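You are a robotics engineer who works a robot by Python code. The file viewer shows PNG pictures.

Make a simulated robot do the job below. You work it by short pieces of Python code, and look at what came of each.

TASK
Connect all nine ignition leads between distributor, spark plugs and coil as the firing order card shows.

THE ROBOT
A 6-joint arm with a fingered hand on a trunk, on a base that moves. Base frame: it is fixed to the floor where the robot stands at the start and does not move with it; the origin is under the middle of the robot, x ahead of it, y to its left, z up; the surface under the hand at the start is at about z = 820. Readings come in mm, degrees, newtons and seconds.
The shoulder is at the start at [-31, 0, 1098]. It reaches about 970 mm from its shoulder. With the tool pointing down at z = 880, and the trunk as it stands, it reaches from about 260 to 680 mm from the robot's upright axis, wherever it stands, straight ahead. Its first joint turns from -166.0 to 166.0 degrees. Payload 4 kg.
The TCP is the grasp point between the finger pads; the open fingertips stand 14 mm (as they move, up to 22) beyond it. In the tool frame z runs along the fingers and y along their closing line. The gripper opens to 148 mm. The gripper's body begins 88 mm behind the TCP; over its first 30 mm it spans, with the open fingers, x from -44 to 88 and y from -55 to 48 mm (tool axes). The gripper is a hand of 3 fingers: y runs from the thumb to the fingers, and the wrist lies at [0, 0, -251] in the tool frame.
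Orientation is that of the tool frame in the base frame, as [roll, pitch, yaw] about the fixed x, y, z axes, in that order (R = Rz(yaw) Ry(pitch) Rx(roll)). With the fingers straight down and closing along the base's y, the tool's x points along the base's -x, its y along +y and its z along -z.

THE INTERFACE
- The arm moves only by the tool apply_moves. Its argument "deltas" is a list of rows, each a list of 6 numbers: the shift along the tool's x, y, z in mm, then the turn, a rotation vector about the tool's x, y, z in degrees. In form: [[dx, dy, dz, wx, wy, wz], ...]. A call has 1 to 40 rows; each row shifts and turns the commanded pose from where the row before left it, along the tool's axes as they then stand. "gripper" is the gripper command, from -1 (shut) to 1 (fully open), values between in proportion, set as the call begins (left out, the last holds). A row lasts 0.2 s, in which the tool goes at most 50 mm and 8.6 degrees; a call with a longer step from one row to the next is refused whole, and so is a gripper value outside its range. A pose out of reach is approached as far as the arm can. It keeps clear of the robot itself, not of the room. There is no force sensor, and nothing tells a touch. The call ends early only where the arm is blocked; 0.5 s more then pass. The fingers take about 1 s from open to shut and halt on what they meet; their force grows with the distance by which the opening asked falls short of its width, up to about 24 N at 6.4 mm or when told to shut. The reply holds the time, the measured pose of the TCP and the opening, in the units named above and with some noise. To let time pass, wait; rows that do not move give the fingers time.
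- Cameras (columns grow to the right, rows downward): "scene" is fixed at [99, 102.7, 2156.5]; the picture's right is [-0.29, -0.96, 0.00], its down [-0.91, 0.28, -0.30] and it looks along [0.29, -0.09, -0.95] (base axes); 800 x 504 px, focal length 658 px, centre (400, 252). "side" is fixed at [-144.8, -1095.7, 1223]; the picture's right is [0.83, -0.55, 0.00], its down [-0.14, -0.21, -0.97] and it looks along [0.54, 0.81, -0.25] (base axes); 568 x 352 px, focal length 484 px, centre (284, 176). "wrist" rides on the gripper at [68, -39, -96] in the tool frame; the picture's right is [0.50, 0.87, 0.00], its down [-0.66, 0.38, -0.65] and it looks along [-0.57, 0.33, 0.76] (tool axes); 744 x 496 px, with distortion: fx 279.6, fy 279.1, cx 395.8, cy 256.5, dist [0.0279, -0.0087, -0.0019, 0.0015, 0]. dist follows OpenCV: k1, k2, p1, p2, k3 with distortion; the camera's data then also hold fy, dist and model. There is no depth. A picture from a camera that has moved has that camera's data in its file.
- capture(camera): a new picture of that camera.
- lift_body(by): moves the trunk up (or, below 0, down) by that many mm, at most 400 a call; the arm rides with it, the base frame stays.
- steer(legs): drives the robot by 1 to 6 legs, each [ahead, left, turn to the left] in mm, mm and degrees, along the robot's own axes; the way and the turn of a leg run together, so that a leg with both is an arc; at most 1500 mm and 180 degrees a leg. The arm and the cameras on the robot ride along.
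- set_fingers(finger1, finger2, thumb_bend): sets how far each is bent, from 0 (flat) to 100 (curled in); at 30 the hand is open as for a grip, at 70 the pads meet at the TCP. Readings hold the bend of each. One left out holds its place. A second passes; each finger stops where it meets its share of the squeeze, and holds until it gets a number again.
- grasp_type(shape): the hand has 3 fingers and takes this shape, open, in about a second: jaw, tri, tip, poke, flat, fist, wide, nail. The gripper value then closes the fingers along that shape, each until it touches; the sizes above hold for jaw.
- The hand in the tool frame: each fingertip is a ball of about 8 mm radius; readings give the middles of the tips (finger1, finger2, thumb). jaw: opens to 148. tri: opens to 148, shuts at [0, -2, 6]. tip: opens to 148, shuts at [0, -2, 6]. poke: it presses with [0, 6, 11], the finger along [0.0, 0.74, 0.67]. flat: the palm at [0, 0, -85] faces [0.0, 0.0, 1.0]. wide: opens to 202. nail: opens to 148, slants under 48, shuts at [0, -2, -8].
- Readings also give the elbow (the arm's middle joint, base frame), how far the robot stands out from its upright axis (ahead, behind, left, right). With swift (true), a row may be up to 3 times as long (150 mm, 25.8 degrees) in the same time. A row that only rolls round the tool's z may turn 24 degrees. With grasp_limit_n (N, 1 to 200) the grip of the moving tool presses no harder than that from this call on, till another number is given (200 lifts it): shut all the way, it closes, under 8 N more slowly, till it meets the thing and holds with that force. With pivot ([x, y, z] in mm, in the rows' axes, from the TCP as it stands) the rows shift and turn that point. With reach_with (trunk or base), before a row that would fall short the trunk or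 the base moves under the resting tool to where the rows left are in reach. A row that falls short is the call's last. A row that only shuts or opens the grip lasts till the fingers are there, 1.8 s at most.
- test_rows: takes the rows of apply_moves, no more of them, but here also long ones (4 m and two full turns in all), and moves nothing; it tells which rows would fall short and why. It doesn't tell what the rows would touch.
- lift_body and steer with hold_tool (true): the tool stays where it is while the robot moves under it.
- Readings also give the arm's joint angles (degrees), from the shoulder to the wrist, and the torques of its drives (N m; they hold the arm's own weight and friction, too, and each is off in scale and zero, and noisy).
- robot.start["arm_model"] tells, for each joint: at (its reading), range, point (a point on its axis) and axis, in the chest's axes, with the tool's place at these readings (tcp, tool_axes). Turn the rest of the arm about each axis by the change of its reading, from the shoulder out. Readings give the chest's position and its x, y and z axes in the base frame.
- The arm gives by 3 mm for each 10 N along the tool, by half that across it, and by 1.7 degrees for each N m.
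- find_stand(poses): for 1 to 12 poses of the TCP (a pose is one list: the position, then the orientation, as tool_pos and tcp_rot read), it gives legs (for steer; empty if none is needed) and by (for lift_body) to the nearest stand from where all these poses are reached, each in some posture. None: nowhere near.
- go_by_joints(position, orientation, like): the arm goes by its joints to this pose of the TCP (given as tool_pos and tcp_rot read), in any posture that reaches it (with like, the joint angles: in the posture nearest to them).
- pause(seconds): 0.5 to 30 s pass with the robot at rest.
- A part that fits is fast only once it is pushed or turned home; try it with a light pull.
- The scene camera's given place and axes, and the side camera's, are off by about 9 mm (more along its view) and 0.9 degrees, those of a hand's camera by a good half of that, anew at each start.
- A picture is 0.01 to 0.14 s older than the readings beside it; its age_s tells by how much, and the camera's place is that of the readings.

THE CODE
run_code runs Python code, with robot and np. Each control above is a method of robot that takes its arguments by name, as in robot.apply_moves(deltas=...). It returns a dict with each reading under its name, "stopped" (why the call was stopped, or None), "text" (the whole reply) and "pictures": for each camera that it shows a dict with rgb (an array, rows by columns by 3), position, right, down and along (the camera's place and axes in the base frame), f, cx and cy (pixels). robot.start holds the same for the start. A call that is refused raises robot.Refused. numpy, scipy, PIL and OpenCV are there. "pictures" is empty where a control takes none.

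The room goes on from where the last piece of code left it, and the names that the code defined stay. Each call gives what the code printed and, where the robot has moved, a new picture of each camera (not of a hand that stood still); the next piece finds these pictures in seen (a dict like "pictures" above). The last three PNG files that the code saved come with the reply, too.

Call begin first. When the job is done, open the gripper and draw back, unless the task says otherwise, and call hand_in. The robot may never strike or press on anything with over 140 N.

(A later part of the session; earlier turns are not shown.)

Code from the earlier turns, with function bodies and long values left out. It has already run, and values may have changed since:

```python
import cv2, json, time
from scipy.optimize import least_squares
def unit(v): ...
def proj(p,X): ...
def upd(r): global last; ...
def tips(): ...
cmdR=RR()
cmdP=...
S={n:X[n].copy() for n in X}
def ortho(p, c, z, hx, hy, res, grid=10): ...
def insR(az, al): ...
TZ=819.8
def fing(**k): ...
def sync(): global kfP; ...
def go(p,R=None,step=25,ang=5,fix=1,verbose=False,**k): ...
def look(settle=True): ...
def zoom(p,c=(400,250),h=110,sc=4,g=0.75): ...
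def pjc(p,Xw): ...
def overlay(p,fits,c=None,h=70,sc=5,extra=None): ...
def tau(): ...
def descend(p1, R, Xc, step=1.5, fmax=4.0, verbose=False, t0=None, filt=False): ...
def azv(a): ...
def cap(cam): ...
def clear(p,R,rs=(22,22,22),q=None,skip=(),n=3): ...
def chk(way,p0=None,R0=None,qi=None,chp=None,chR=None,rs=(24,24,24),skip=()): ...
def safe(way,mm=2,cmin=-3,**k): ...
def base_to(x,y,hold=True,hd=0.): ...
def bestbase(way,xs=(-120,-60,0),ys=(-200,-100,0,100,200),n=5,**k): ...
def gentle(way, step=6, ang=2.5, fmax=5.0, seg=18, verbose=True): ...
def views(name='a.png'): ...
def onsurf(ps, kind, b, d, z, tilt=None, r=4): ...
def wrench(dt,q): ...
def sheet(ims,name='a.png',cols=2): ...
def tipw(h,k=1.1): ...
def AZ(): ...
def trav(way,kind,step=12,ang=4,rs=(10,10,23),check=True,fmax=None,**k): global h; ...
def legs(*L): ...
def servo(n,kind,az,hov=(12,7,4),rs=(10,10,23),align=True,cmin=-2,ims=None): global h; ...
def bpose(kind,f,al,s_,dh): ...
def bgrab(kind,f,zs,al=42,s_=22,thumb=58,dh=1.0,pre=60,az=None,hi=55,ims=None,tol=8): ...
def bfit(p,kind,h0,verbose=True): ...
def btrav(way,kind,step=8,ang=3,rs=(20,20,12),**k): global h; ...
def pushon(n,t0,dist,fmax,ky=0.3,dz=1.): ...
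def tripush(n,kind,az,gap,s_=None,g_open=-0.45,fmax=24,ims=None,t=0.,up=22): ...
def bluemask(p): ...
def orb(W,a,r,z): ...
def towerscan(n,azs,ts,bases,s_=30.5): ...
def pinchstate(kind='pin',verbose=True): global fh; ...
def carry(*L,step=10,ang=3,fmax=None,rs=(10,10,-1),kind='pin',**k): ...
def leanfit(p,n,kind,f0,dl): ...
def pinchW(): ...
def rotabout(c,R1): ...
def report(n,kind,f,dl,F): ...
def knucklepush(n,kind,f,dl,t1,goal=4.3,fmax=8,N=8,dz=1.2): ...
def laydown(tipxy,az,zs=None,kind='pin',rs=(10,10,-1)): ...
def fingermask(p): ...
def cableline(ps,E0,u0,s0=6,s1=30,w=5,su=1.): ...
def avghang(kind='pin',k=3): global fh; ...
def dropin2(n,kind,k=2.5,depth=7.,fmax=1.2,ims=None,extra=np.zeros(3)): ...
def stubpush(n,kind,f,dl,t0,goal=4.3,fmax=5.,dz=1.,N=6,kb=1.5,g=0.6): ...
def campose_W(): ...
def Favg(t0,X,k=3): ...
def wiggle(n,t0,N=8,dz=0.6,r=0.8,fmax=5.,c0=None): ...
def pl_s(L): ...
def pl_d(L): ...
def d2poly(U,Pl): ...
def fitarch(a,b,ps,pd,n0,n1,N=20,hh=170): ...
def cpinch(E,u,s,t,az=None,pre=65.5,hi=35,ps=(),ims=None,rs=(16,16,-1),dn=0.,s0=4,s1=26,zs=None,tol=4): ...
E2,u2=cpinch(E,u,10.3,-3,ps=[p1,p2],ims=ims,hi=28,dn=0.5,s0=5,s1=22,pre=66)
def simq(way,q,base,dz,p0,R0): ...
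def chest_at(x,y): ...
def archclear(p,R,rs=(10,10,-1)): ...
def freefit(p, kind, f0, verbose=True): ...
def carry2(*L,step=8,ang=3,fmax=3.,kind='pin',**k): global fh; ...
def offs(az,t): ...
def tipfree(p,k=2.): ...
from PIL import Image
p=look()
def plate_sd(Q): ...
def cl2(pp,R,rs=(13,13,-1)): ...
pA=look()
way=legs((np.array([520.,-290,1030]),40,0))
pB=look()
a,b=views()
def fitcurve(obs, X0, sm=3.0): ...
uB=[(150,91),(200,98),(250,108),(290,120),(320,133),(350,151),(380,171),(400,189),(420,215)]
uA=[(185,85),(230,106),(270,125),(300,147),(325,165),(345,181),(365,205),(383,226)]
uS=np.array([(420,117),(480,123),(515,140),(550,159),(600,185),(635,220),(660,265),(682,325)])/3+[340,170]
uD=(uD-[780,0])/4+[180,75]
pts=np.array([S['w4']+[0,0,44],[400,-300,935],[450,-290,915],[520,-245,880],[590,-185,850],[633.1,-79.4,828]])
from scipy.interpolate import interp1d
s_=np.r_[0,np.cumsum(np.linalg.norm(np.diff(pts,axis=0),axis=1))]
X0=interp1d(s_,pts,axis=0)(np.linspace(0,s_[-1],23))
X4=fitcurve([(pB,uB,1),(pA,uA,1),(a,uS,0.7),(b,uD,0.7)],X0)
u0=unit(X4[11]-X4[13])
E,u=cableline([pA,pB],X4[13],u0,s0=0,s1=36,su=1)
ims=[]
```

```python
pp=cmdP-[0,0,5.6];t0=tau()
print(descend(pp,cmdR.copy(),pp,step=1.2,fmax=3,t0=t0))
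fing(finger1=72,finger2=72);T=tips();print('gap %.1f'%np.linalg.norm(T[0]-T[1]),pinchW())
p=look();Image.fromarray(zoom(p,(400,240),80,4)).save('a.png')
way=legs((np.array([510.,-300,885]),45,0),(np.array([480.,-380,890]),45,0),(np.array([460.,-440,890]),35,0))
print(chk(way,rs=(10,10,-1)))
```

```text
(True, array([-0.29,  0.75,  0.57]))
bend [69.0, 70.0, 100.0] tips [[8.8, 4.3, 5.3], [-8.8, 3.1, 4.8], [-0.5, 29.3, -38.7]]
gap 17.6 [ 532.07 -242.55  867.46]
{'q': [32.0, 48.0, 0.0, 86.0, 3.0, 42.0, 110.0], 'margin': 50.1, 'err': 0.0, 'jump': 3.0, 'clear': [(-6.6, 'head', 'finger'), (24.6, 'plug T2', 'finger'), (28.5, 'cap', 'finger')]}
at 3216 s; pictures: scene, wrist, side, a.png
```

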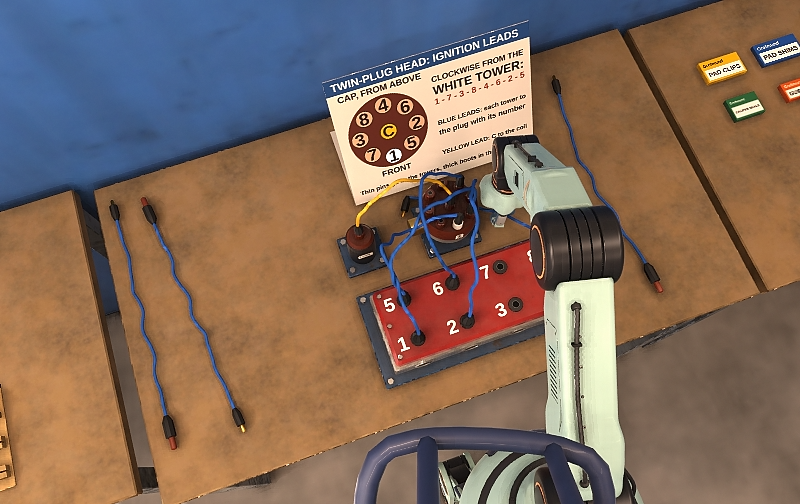

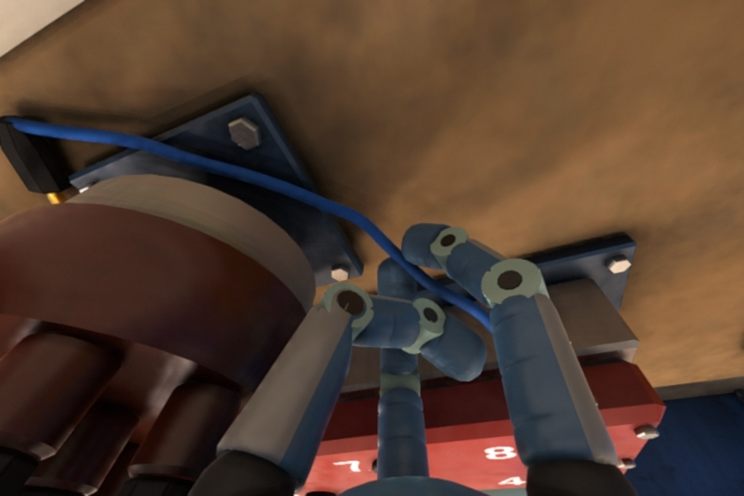

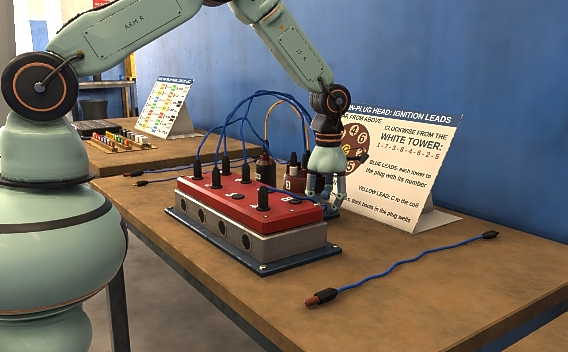

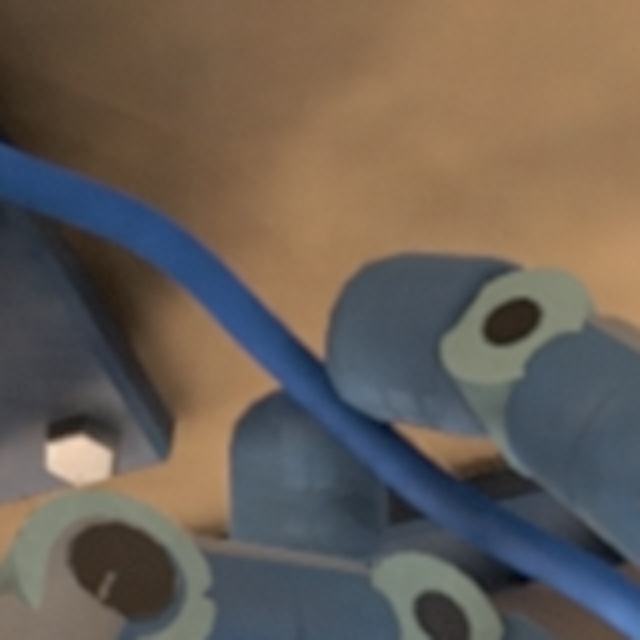

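```python
def gapf(): T=tips();return float(np.linalg.norm(T[0]-T[1]))
ims=[]
for tgt in ((np.array([525.,-290,885]),48,0),(np.array([508.,-355,892]),48,0),(np.array([485.,-420,895]),42,0)):
    way=legs(tgt);print(safe(way,rs=(10,10,-1)))
    ok=gentle(way,step=5,seg=18,fmax=3.2);p=look();ims.append(p['rgb']);print(ok,gapf())
    if not ok or gapf()<16.3: break
sheet(ims[:2],'a.png',1)
```

```text
{'q': [16.0, 48.0, 0.0, 87.0, 2.0, 41.0, 114.0], 'margin': 52.4, 'err': 0.0, 'jump': 5.2, 'clear': [(24.2, 'head', 'finger'), (28.8, 'plug T2', 'finger'), (33.1, 'cap', 'finger')]}
felt [0.8, 0.6, 0.8]
True 17.647946056127893
{'q': [22.0, 48.0, 0.0, 86.0, 2.0, 43.0, 107.0], 'margin': 59.7, 'err': 0.0, 'jump': 2.6, 'clear': [(9.3, 'head', 'finger'), (53.0, 'table', 'finger'), (76.0, 'plug T2', 'finger')]}
felt [0.7, 0.8, 0.6, 0.8]
True 17.647946056127893
{'q': [29.0, 49.0, 0.0, 84.0, 3.0, 44.0, 106.0], 'margin': 61.4, 'err': 0.0, 'jump': 2.4, 'clear': [(10.8, 'head', 'finger'), (59.1, 'table', 'finger'), (123.0, 'plug w4', 'finger')]}
felt [0.3, 0.7, 0.8, 0.8]
True 17.647946056127893
at 3232 s; pictures: scene, wrist, side, a.png
```

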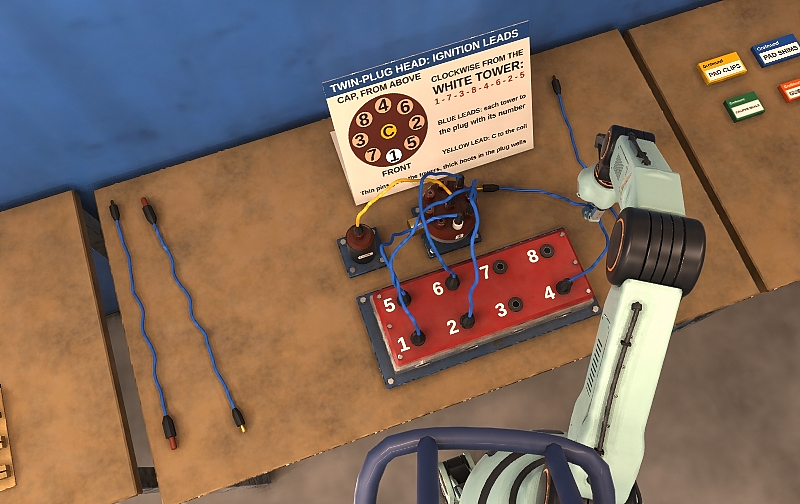

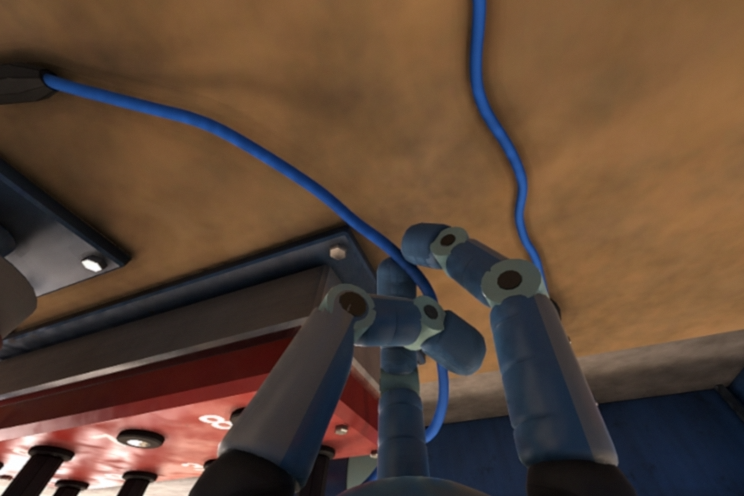

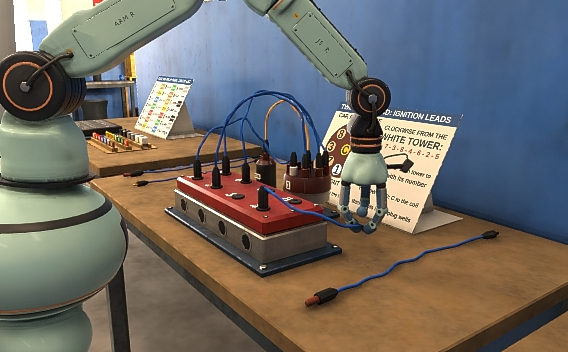

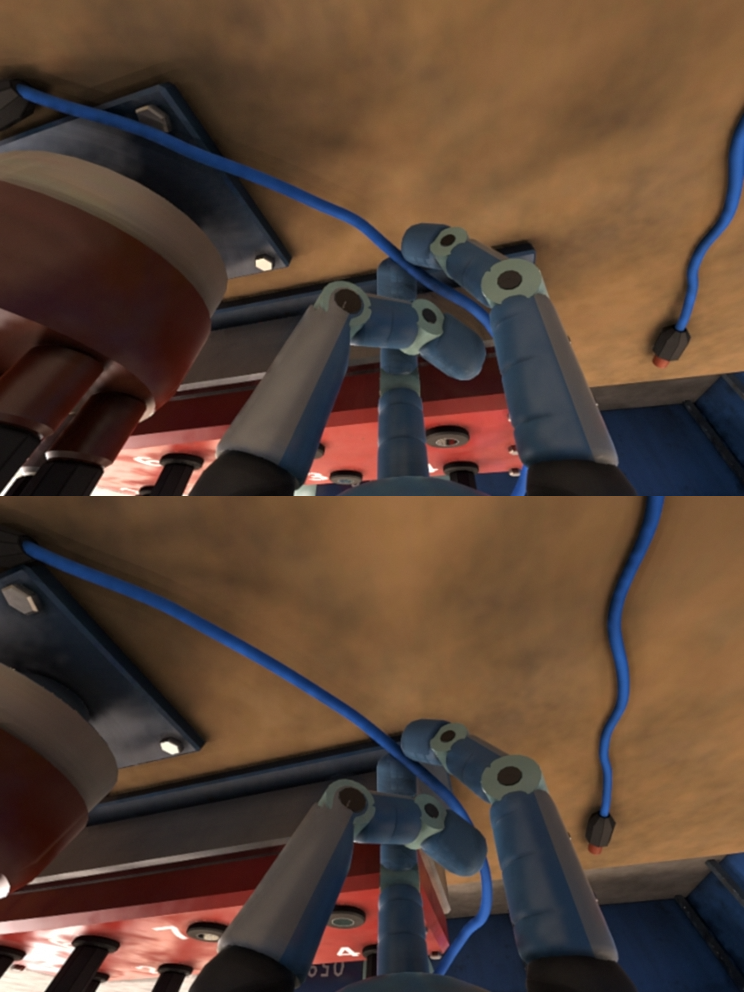

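```python
ims=[]
for tgt in ((np.array([480.,-435,960]),38,0),(np.array([480.,-440,1040]),20,0)):
    way=legs(tgt);print(safe(way,rs=(10,10,-1)))
    ok=gentle(way,step=5,seg=18,fmax=3.2);p=look();ims.append(p['rgb']);print(ok,gapf())
    if not ok or gapf()<16.3: break
sheet(ims[:1],'a.png',1)
```

```text
{'q': [31.0, 43.0, 0.0, 82.0, 3.0, 51.0, 109.0], 'margin': 63.1, 'err': 0.0, 'jump': 2.7, 'clear': [(57.2, 'head', 'finger'), (82.4, 'table', 'finger'), (137.6, 'plug w4', 'finger')]}
felt [0.4, 0.4, 0.2, 0.4]
True 17.647946056127893
{'q': [32.0, 37.0, 0.0, 79.0, 2.0, 61.0, 127.0], 'margin': 45.3, 'err': 0.0, 'jump': 4.6, 'clear': [(91.4, 'head', 'finger'), (145.5, 'table', 'finger'), (151.6, 'plug w4', 'finger')]}
felt [0.1, 0.2, 0.3, 0.3, 0.4]
True 18.212907510883593
at 3245 s; pictures: scene, wrist, side, a.png
```

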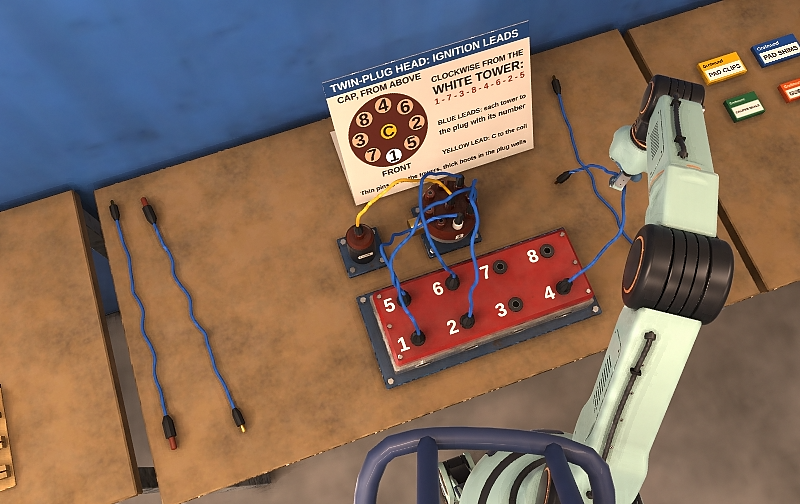

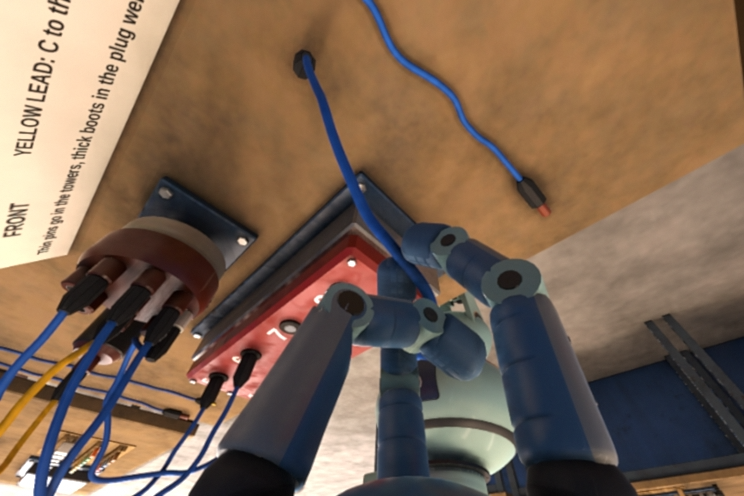

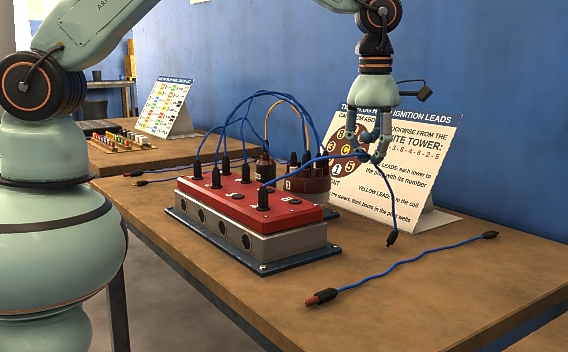

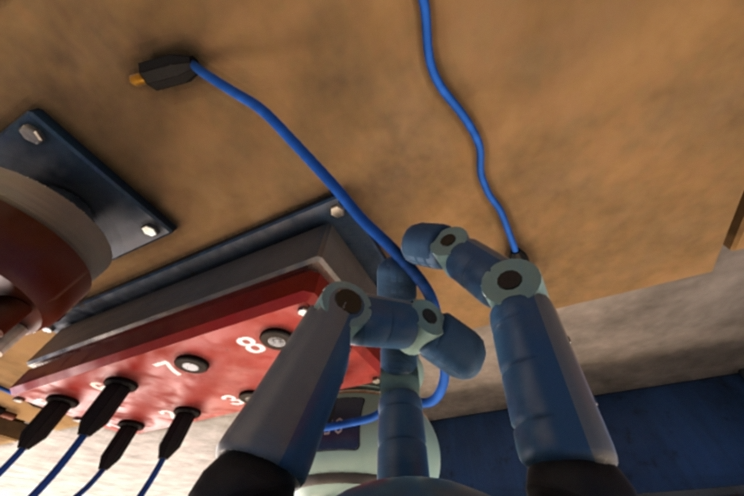

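```python
ims=[]
for tgt in ((np.array([472.,-460,1055]),5,0),(np.array([450.,-470,990]),5,0),(np.array([464.,-470,890]),8,0),(np.array([412.,-484,872]),10,0)):
    way=legs(tgt);print(safe(way,rs=(10,10,-1)))
    ok=gentle(way,step=5,seg=18,fmax=3.2);p=look();ims.append(p['rgb'][::2,::2]);print(ok,gapf())
    if not ok or gapf()<16.3: break
sheet(ims,'a.png',2)
```

```text
{'q': [34.0, 37.0, 0.0, 76.0, 3.0, 63.0, 140.0], 'margin': 32.4, 'err': 0.0, 'jump': 6.5, 'clear': [(145.0, 'head', 'finger'), (184.7, 'plug w4', 'finger'), (213.5, 'table', 'finger')]}
felt [0.8, 0.4]
True 18.212907510883593
{'q': [35.0, 40.0, 0.0, 83.0, 3.0, 54.0, 137.0], 'margin': 33.4, 'err': 0.0, 'jump': 3.1, 'clear': [(117.2, 'head', 'finger'), (156.2, 'table', 'finger'), (157.8, 'plug w4', 'finger')]}
felt [0.3, 0.4, 0.3, 0.3]
True 18.212907510883593
{'q': [34.0, 50.0, 0.0, 81.0, 3.0, 45.0, 135.0], 'margin': 35.4, 'err': 0.0, 'jump': 2.3, 'clear': [(56.2, 'table', 'finger'), (72.9, 'head', 'finger'), (149.8, 'plug w4', 'finger')]}
felt [0.4, 0.4, 0.6, 0.5, 0.7, 0.7]
True 18.41765457380499
{'q': [38.0, 49.0, 0.0, 90.0, 4.0, 39.0, 128.0], 'margin': 40.6, 'err': 0.0, 'jump': 4.2, 'clear': [(38.2, 'table', 'finger'), (78.6, 'head', 'finger'), (140.6, 'plug w4', 'finger')]}
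felt [0.4, 0.2, 0.7, 0.9]
True 18.948878594787608
at 3267 s; pictures: scene, wrist, side, a.png
```

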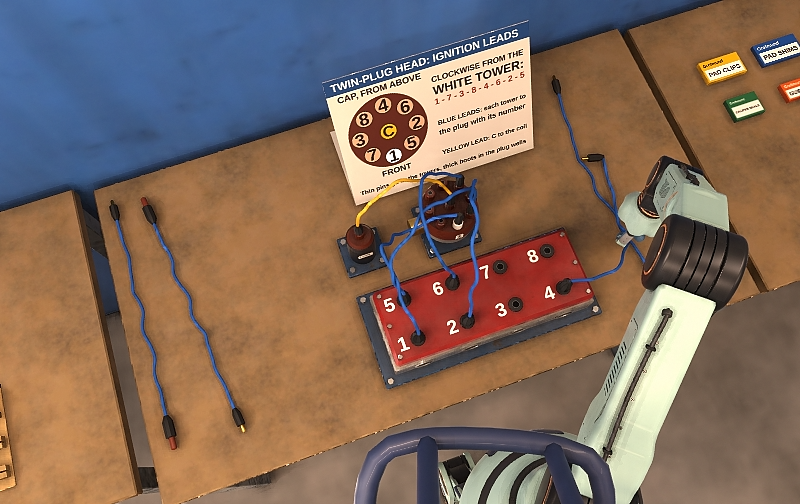

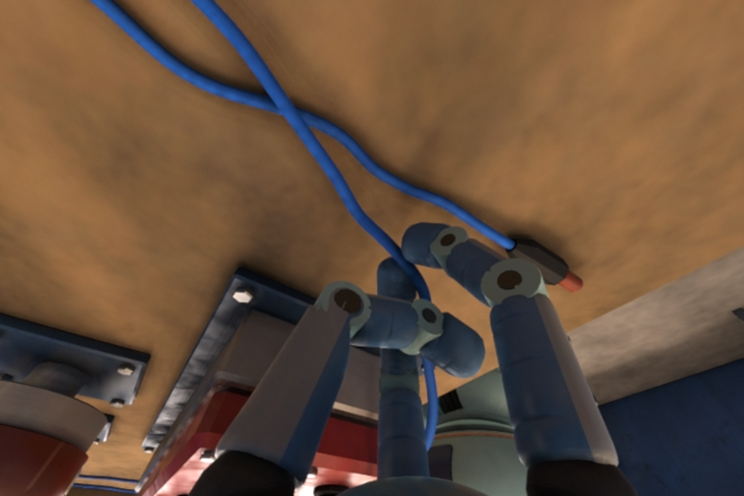

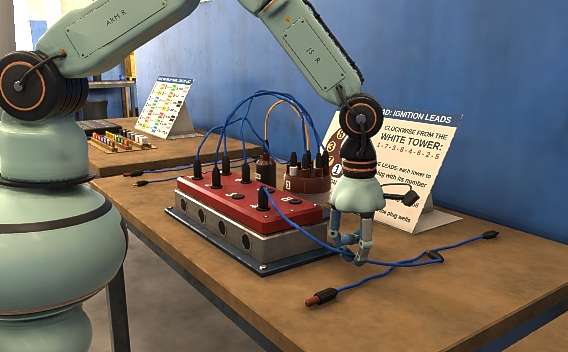

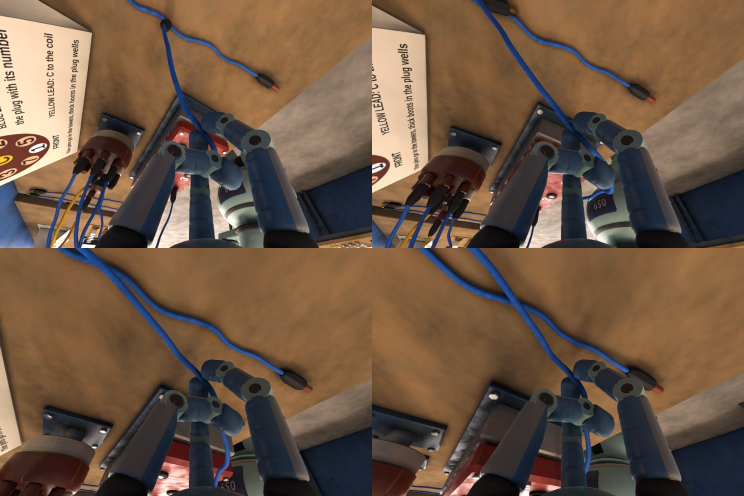

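```python
ims=[]
for tgt in ((np.array([440.,-470,980]),10,0),(np.array([465.,-450,1060]),8,0),(np.array([530.,-378,1058]),2,0)):
    way=legs(tgt);print(safe(way,rs=(10,10,-1)))
    ok=gentle(way,step=5,seg=18,fmax=3.2);p=look();ims.append(p['rgb'][::2,::2]);print(ok,gapf())
    if not ok or gapf()<16.3: break
upd(robot.pause(seconds=1.5))
```

```text
{'q': [36.0, 40.0, 0.0, 86.0, 3.0, 52.0, 132.0], 'margin': 40.5, 'err': 0.0, 'jump': 2.8, 'clear': [(59.2, 'table', 'finger'), (83.0, 'head', 'finger'), (138.9, 'plug w4', 'finger')]}
felt [0.3, 0.3, 0.4, 0.6, 0.1, 0.2, 0.6]
True 18.948878594787608
{'q': [33.0, 35.0, 0.0, 79.0, 3.0, 62.0, 137.0], 'margin': 35.0, 'err': 0.0, 'jump': 2.7, 'clear': [(120.7, 'head', 'finger'), (155.2, 'plug w4', 'finger'), (165.6, 'table', 'finger')]}
felt [0.6, 0.4, 0.2, 0.1, 0.2]
True 18.948878594787608
{'q': [24.0, 38.0, 0.0, 73.0, 2.0, 65.0, 153.0], 'margin': 19.4, 'err': 0.0, 'jump': 3.9, 'clear': [(141.4, 'head', 'finger'), (175.9, 'plug T2', 'finger'), (181.1, 'plug T5', 'finger')]}
felt [0.4, 0.2, 0.5, 0.5, 0.4, 0.6]
True 18.948878594787608
at 3297 s; pictures: scene, wrist, side
```

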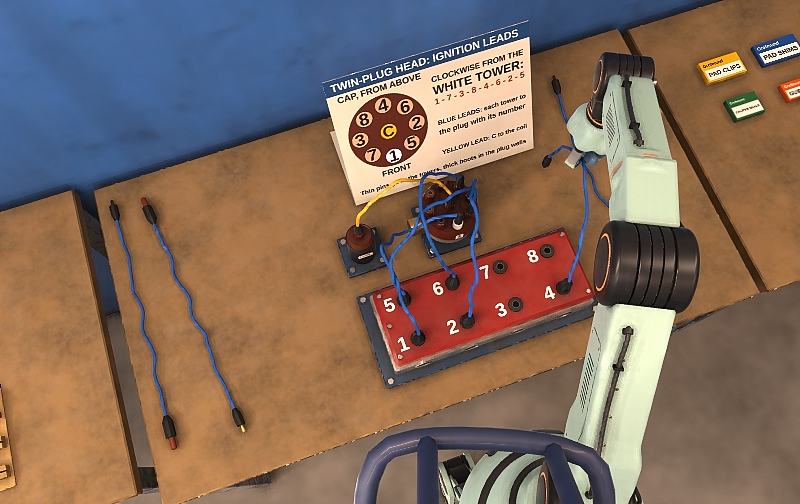

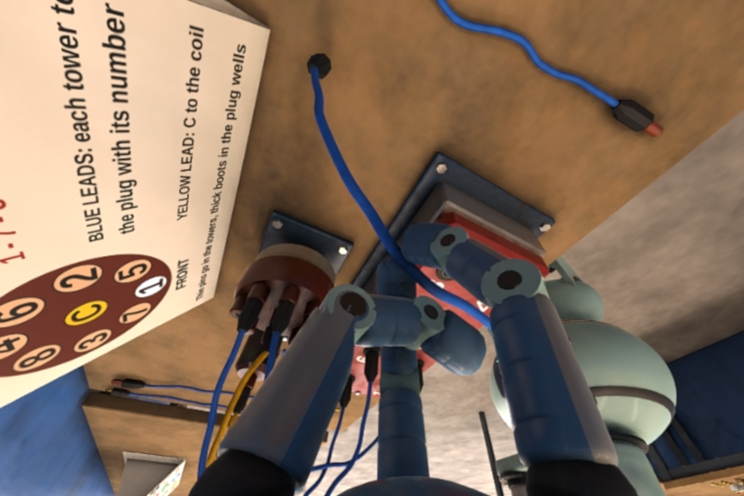

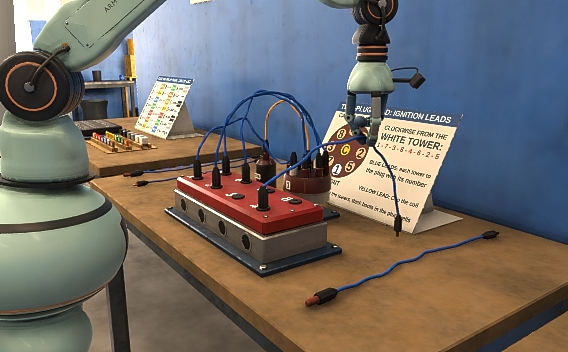

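```python
def tri2(obs):
    def res(X): return np.concatenate([(pjc(p,X[None]) if 'tips' in p else proj(p,X[None]))[0]-np.array(u) for p,u in obs])
    r=least_squares(res,np.array([550.,-300,880]));return r.x,r.fun
a,b=cap('scene'),cap('side');p=look(False)
print(tri2([(a,(544,167)),(b,(398,237)),(p,(320,67))]))
ims=[]
for tgt in ((np.array([525.,-385,1040]),4,0),(np.array([470.,-430,1005]),12,0),(np.array([410.,-460,950]),22,0),(np.array([405.,-472,880]),25,0)):
    way=legs(tgt);print(safe(way,rs=(10,10,-1)))
    ok=gentle(way,step=5,seg=18,fmax=3.2);a=cap('scene');ims.append(cv2.resize(a['rgb'][110:270,480:680],None,fx=2.5,fy=2.5,interpolation=cv2.INTER_CUBIC));print(ok,gapf())
    if not ok or gapf()<16.3: break
sheet(ims,'a.png',2)
```

```text
(array([ 618.11, -383.1 ,  831.44]), array([-2.94, -0.43, -2.06, -1.64,  1.16, -1.51]))
{'q': [25.0, 39.0, 0.0, 75.0, 2.0, 63.0, 150.0], 'margin': 22.3, 'err': 0.0, 'jump': 3.4, 'clear': [(128.1, 'head', 'finger'), (176.4, 'plug T2', 'finger'), (180.1, 'plug T5', 'finger')]}
felt [0.5, 0.4]
True 18.3046442194324
{'q': [31.0, 38.0, 0.0, 84.0, 3.0, 55.0, 135.0], 'margin': 26.9, 'err': 0.0, 'jump': 5.2, 'clear': [(99.4, 'head', 'finger'), (147.8, 'plug w4', 'finger'), (171.2, 'table', 'finger')]}
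felt [0.3, 0.7, 0.6, 0.7, 0.4]
True 18.819670560347227
{'q': [37.0, 39.0, 0.0, 94.0, 3.0, 44.0, 118.0], 'margin': 41.0, 'err': 0.0, 'jump': 4.4, 'clear': [(90.3, 'head', 'finger'), (116.2, 'table', 'finger'), (125.3, 'plug w4', 'finger')]}
felt [0.7, 0.2, 0.2, 0.6, 0.3]
True 18.819670560347227
{'q': [38.0, 46.0, 0.0, 93.0, 4.0, 38.0, 113.0], 'margin': 53.0, 'err': 0.0, 'jump': 2.8, 'clear': [(46.2, 'table', 'finger'), (80.1, 'head', 'finger'), (125.1, 'plug w4', 'finger')]}
felt [0.4, 0.4, 0.5, 0.4]
True 18.819670560347227
at 3317 s; pictures: scene, wrist, side, a.png
```

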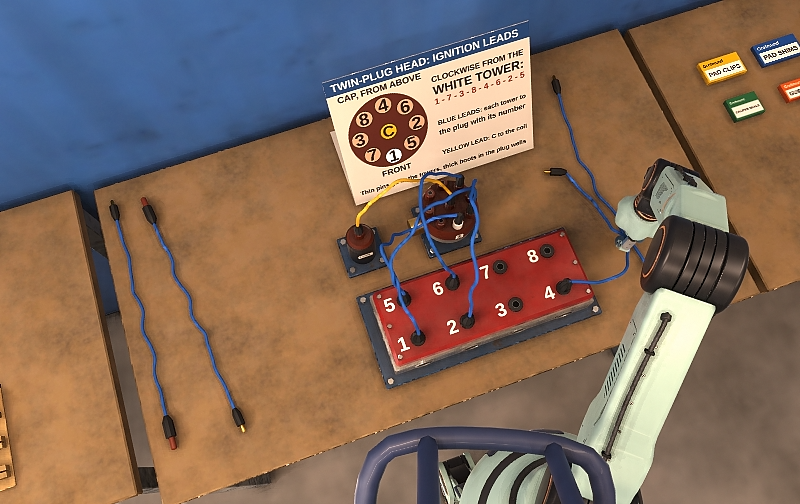

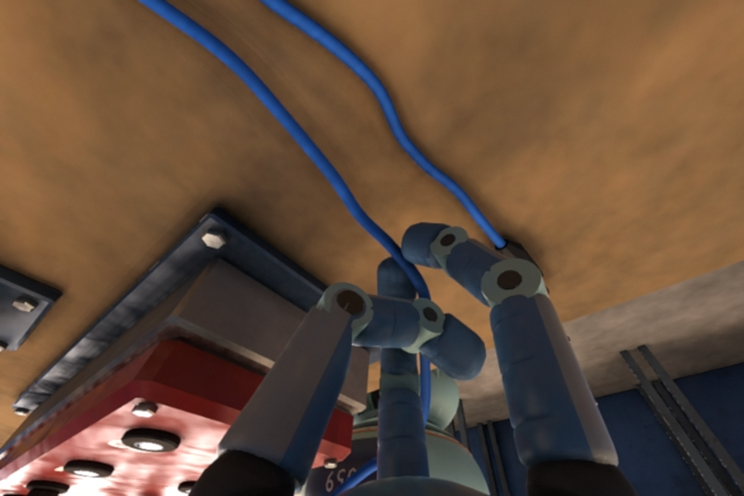

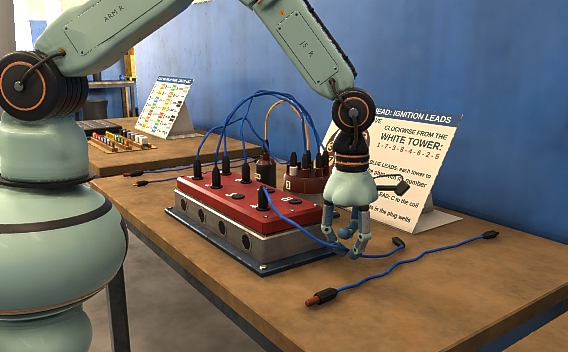

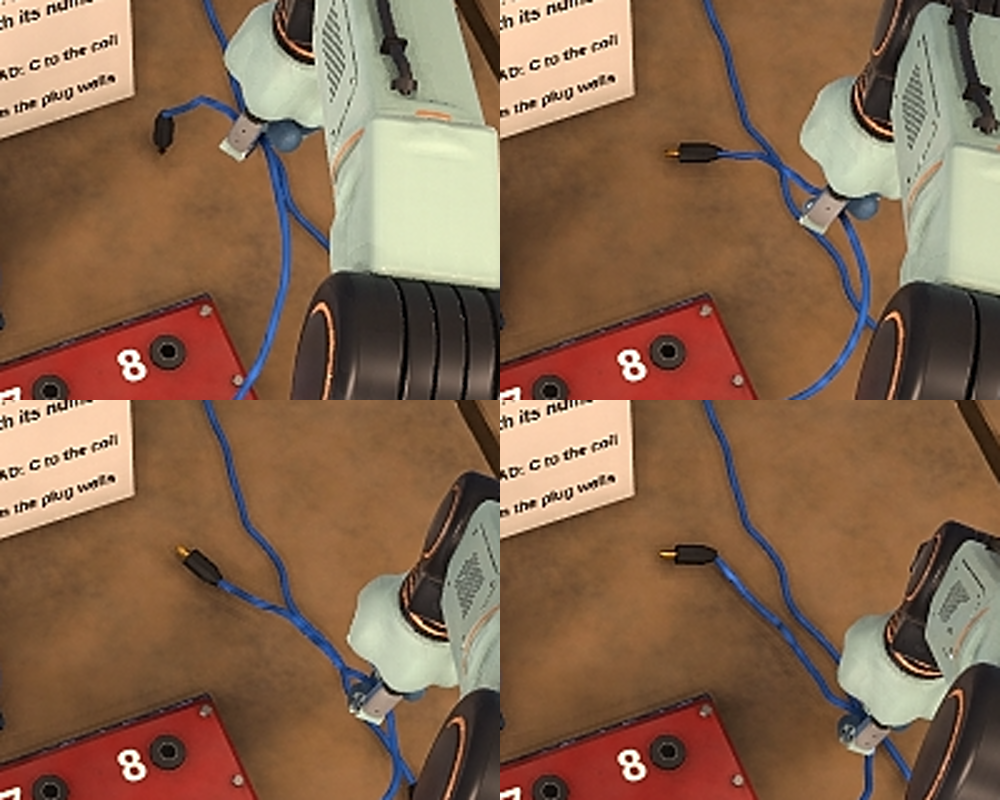

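```python
way=legs((np.array([398.,-474,858]),27,0));print(safe(way,rs=(10,10,-1)));gentle(way,step=4,seg=12,fmax=3.2)
fing(finger1=62,finger2=62);sync()
way=legs((np.array([398.,-474,930]),27,0),(np.array([540.,-440,950]),27,0));print(safe(way,rs=(22,22,-1)));print(gentle(way,step=8,seg=25,fmax=3.2))
pA=look()
way=legs((np.array([590.,-440,900]),50,0));print(safe(way,rs=(22,22,-1)));print(gentle(way,step=8,seg=25,fmax=3.2))
pB=look()
sheet([ortho(pA,(600,-410),TZ+6,70,110,0.3),ortho(pB,(600,-410),TZ+6,70,110,0.3)],'a.png',1)
```

```text
{'q': [38.0, 48.0, 0.0, 94.0, 4.0, 35.0, 110.0], 'margin': 53.5, 'err': 0.0, 'jump': 3.2, 'clear': [(24.2, 'table', 'finger'), (78.6, 'head', 'finger'), (132.3, 'plug w4', 'finger')]}
felt [0.6, 0.4]
bend [62.0, 62.0, 100.0] tips [[20.3, 11.3, 5.3], [-20.0, 10.6, 5.5], [0.0, 27.6, -41.3]]
{'q': [28.0, 52.0, 0.0, 66.0, 2.0, 59.0, 123.0], 'margin': 49.2, 'err': 0.0, 'jump': 5.2, 'clear': [(47.3, 'table', 'finger'), (79.7, 'head', 'finger'), (131.1, 'plug w4', 'finger')]}
felt [0.4, 0.3, 0.2, 0.3, 0.5, 0.6, 0.7, 0.7, 0.6]
True
{'q': [26.0, 65.0, 0.0, 48.0, 2.0, 64.0, 102.0], 'margin': 45.7, 'err': 0.0, 'jump': 7.0, 'clear': [(66.2, 'table', 'finger'), (80.2, 'card', 'cam'), (97.1, 'head', 'finger')]}
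felt [0.7, 0.6, 0.5]
True
at 3335 s; pictures: scene, wrist, side, a.png
```

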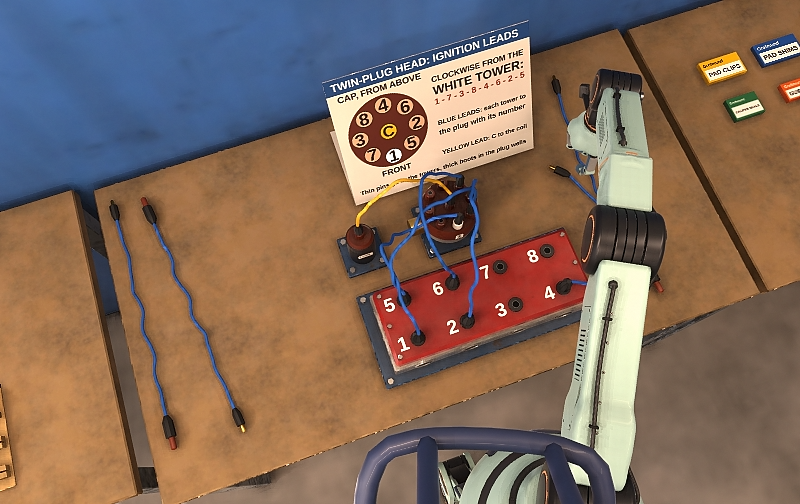

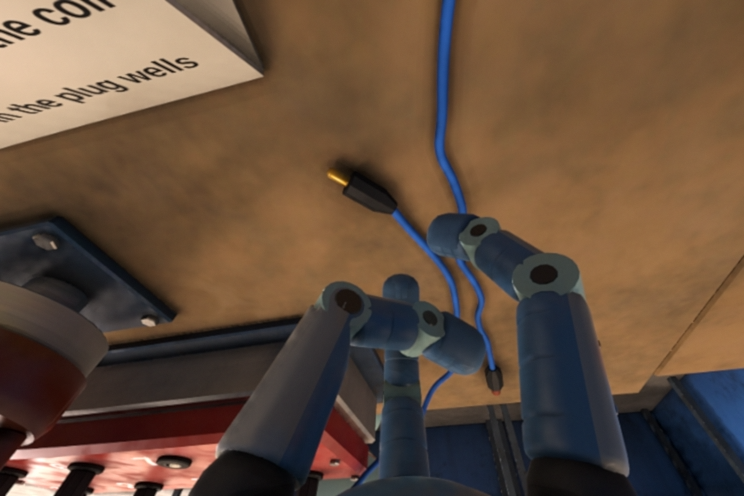

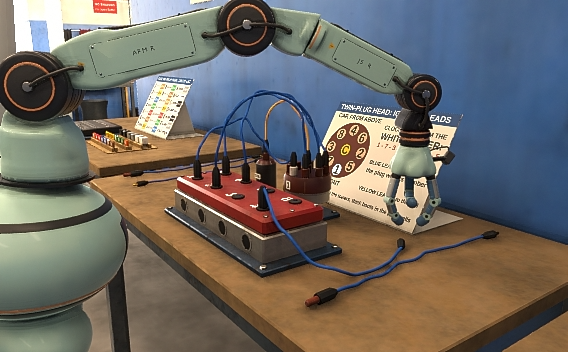

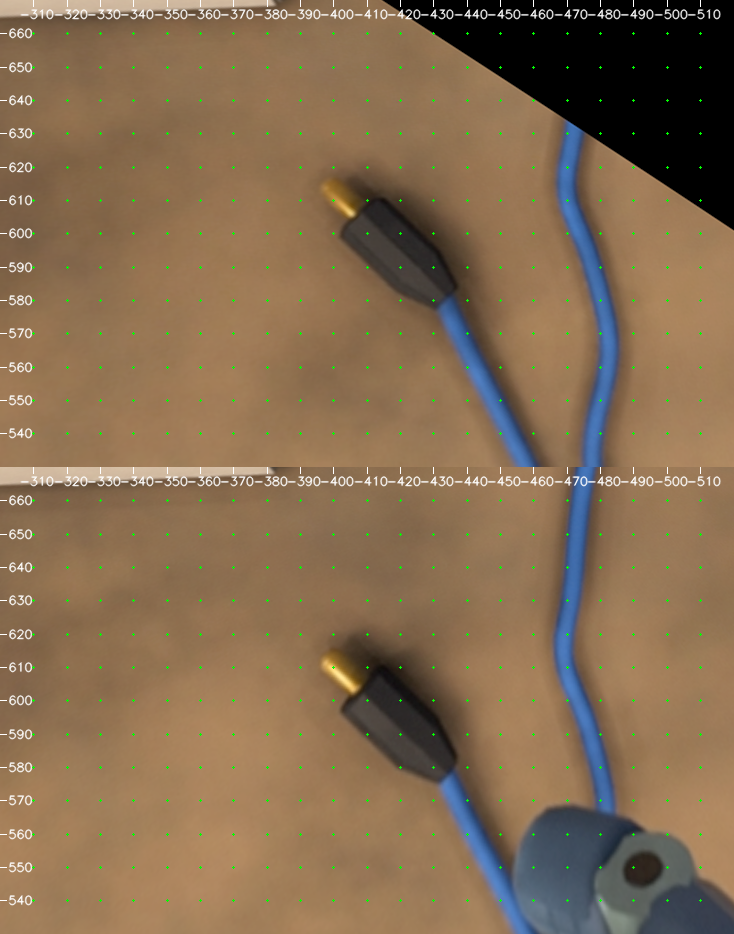

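```python
f=onsurf([pA,pB],'pin',[604,-409,TZ+7.6],azv(46),TZ,None,r=4)
E0=f['b']-34*f['d'];print(E0)
E,u=cableline([pA,pB],E0,unit(azv(208)+[0,0,-0.05]),s0=6,s1=30,su=0.5)
R=insR(28,5);pp=E+u*9+[0,0,8]
way=legs((pp,28,5),(pp+[0,0,200],35,5),(np.array([640.,-250,1040]),80,8),(np.array([610.,-140,1020]),105,8),(np.array([598.,-146,1000]),105,8))
print(chk(way,rs=(10,10,-1)),bestbase(way,xs=(-60,-17),ys=(-300,-250,-200,-128,-50)))
for az in (82,95,105,115):
    for t in (0,8,20,35):
        R=insR(az,t);c=S['T4']+[0,0,42]-azv(az)*8;pp=c-R@np.array([0,4.2,6.]);print(az,t,clear(pp,R,(10,10,-1),None,(),2),archclear(pp,R)[:2])
```

```text
fit [ 606.02 -409.02  828.74] [0.71 0.7  0.04] az 44.5 tilt 2.4 roll 7 247 265 0.24
[ 581.81 -432.85  827.33]
cable: E [ 581.68 -432.67  827.91] u [-0.85 -0.49  0.17] az to plug 30.2 rise 10.1 obs [13, 13] rms 0.17
{'q': [-2.0, 43.0, 0.0, 75.0, -9.0, 57.0, 82.0], 'margin': 35.9, 'err': 0.0, 'jump': 8.5, 'clear': [(-3.0, 'plug T6', 'finger'), (4.1, 'table', 'finger'), (19.7, 'plug T2', 'finger')]} [(38, -17, -200, [-9.0, 44.0, 0.0, 73.0, -10.0, 59.0, 88.0]), (36, -17, -128, [-2.0, 43.0, 0.0, 75.0, -9.0, 57.0, 82.0]), (34, -17, -250, [-14.0, 45.0, 0.0, 70.0, -10.0, 61.0, 93.0]), (29, -17, -300, [-18.0, 48.0, 0.0, 65.0, -10.0, 64.0, 97.0]), (10, -60, -200, [-8.0, 51.0, 0.0, 58.0, -9.0, 66.0, 86.0])]
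82 0 [(8.9, 'plug T6', 'finger'), (12.6, 'plug TC', 'finger')] [(0, '6', 'f2'), (8, '2', 'f2')]
82 8 [(9.7, 'plug T6', 'finger'), (12.6, 'plug TC', 'finger')] [(0, '6', 'f2'), (13, 'Y', 'f2')]
82 20 [(10.7, 'plug T6', 'finger'), (12.7, 'plug TC', 'finger')] [(-9, '6', 'f2'), (9, 'Y', 'f2')]
82 35 [(10.8, 'plug T6', 'finger'), (12.7, 'plug TC', 'finger')] [(-3, 'Y', 'f2'), (1, '6', 'f2')]
95 0 [(4.9, 'plug T6', 'finger'), (17.8, 'plug TC', 'finger')] [(-5, '6', 'f2'), (5, '2', 'f2')]
95 8 [(6.3, 'plug T6', 'finger'), (17.0, 'plug TC', 'finger')] [(-5, '6', 'f2'), (10, '2', 'f2')]
95 20 [(7.8, 'plug T6', 'finger'), (15.7, 'plug TC', 'finger')] [(-11, '6', 'f2'), (6, 'Y', 'th')]
95 35 [(9.1, 'plug T6', 'finger'), (14.0, 'plug TC', 'finger')] [(-10, '6', 'f2'), (-9, 'Y', 'f2')]
105 0 [(2.5, 'plug T6', 'finger'), (22.0, 'plug TC', 'finger')] [(-8, '6', 'f2'), (9, '2', 'f2')]
105 8 [(3.9, 'plug T6', 'finger'), (21.0, 'plug TC', 'finger')] [(-8, '6', 'f2'), (10, '2', 'f2')]
105 20 [(5.9, 'plug T6', 'finger'), (18.9, 'plug TC', 'finger')] [(-10, '6', 'f2'), (-4, 'Y', 'th')]
105 35 [(7.4, 'plug T6', 'finger'), (16.2, 'plug TC', 'finger')] [(-18, '6', 'f2'), (-17, 'Y', 'palm')]
115 0 [(1.1, 'plug T6', 'finger'), (23.6, 'plug T2', 'finger')] [(-8, '6', 'f2'), (12, 'Y', 'th')]
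115 8 [(2.3, 'plug T6', 'finger'), (24.5, 'plug T2', 'finger')] [(-9, '6', 'f2'), (8, 'Y', 'th')]
115 20 [(4.1, 'plug T6', 'finger'), (22.6, 'plug TC', 'finger')] [(-14, '6', 'palm'), (-12, 'Y', 'th')]
115 35 [(6.2, 'plug T6', 'finger'), (19.1, 'plug TC', 'finger')] [(-26, 'Y', 'palm'), (-22, '6', 'f2')]
at 3335 s; pictures: none, as the robot has not moved
```

```python
base_to(-17,-200)
ims=[]
E2,u2=cpinch(E,u,11,4,hi=35,ps=[pA,pB],ims=ims,dn=1.0)
print(pinchW()-E2,pinchW()[2]-TZ)
p=look();ims.append(zoom(p,(400,240),55,4))
sheet(ims)
```

```text
base [-14.2, -200.6, 0.2] None []
bend [65.0, 65.0, 100.0] tips [[15.5, 9.3, 6.3], [-15.2, 8.1, 6.4], [0.0, 28.3, -38.0]]
{'q': [20.0, 64.0, 0.0, 61.0, -2.0, 54.0, 131.0], 'margin': 40.9, 'err': 0.0, 'jump': 8.0, 'clear': [(3.3, 'table', 'finger'), (77.0, 'head', 'finger'), (77.6, 'card', 'finger')]}
cable: E [ 580.12 -431.97  822.21] u [-0.87 -0.47  0.16] az to plug 28.2 rise 9.0 obs [12, 11, 6] rms 0.48
Traceback (most recent call last):
  File "code309", line 3, in <module>
    E2,u2=cpinch(E,u,11,4,hi=35,ps=[pA,pB],ims=ims,dn=1.0)
          ~~~~~~^^^^^^^^^^^^^^^^^^^^^^^^^^^^^^^^^^^^^^^^^^
  File "code280", line 10, in cpinch
    assert np.linalg.norm(E2+u2*s-E-u*s)<tol
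           ^^^^^^^^^^^^^^^^^^^^^^^^^^^^^^^^^
AssertionError
at 3344 s; pictures: scene, wrist, side
```

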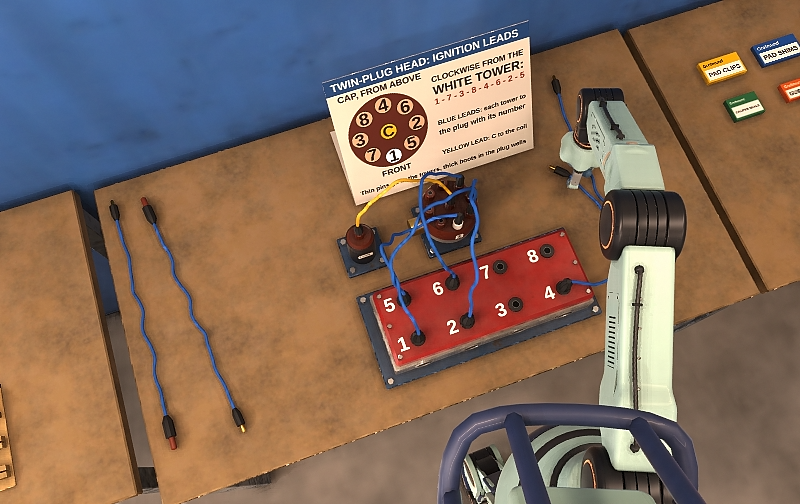

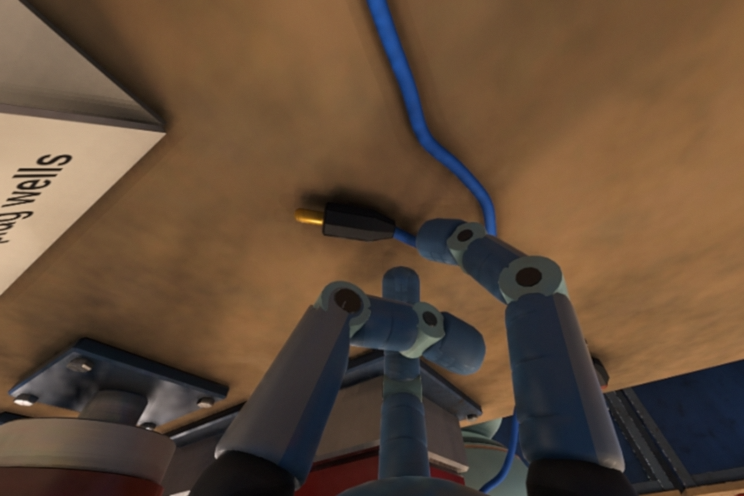

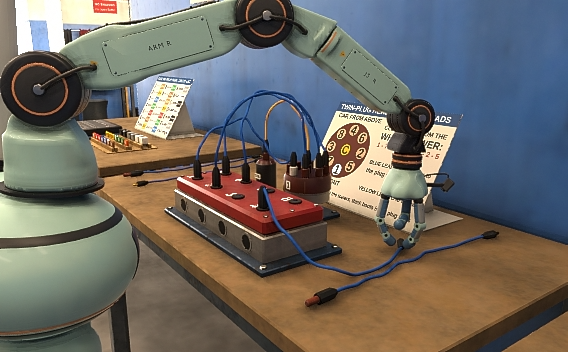

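```python
c0=cmdP.copy()
go(c0+[0,0,16],None,step=4,fix=0)
way=legs((c0+[-22,-8,22],10,4));print(safe(way,rs=(16,16,-1)));gentle(way,step=5,fmax=3.5,verbose=False);go(cmdP,None,fix=1);pA=look()
way=legs((c0+[5,-22,20],55,4));print(safe(way,rs=(16,16,-1)));gentle(way,step=5,ang=4,fmax=3.5,verbose=False);go(cmdP,None,fix=1);pB=look()
for p_ in (pA,pB): onsurf(p_,'pin',f['b'],f['d'],TZ,None,r=4)
f=onsurf([pA,pB],'pin',f['b'],f['d'],TZ,None,r=4)
E0=f['b']-34*f['d'];print(E0)
E,u=cableline([pA,pB],E0,unit(azv(209)+[0,0,0.05]),s0=6,s1=30,su=0.5)
sheet([overlay(p_,f,h=70,sc=4,extra=E+np.arange(0,40,4.)[:,None]*u) for p_ in (pA,pB)])
```

```text
{'q': [22.0, 58.0, 0.0, 67.0, -1.0, 55.0, 149.0], 'margin': 23.5, 'err': 0.0, 'jump': 5.9, 'clear': [(35.6, 'table', 'finger'), (83.3, 'head', 'finger'), (99.0, 'card', 'finger')]}
{'q': [22.0, 62.0, 0.0, 60.0, -3.0, 56.0, 105.0], 'margin': 30.4, 'err': 0.0, 'jump': 7.4, 'clear': [(37.4, 'table', 'finger'), (73.0, 'card', 'cam'), (87.5, 'head', 'finger')]}
fit [ 605.81 -408.41  827.  ] [0.69 0.72 0.01] az 46.1 tilt 0.3 roll -2 134 151 0.21
fit [ 605.24 -408.78  826.45] [ 0.69  0.72 -0.02] az 46.4 tilt -1.2 roll 16 138 169 0.18
fit [ 606.05 -409.3   827.95] [0.7  0.71 0.01] az 45.6 tilt 0.4 roll 21 267 322 0.22
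[ 582.26 -433.6   827.73]
cable: E [ 582.01 -433.11  828.17] u [-0.9  -0.41 -0.1 ] az to plug 24.6 rise -5.6 obs [13, 13] rms 0.19
at 3356 s; pictures: scene, wrist, side, a.png
```

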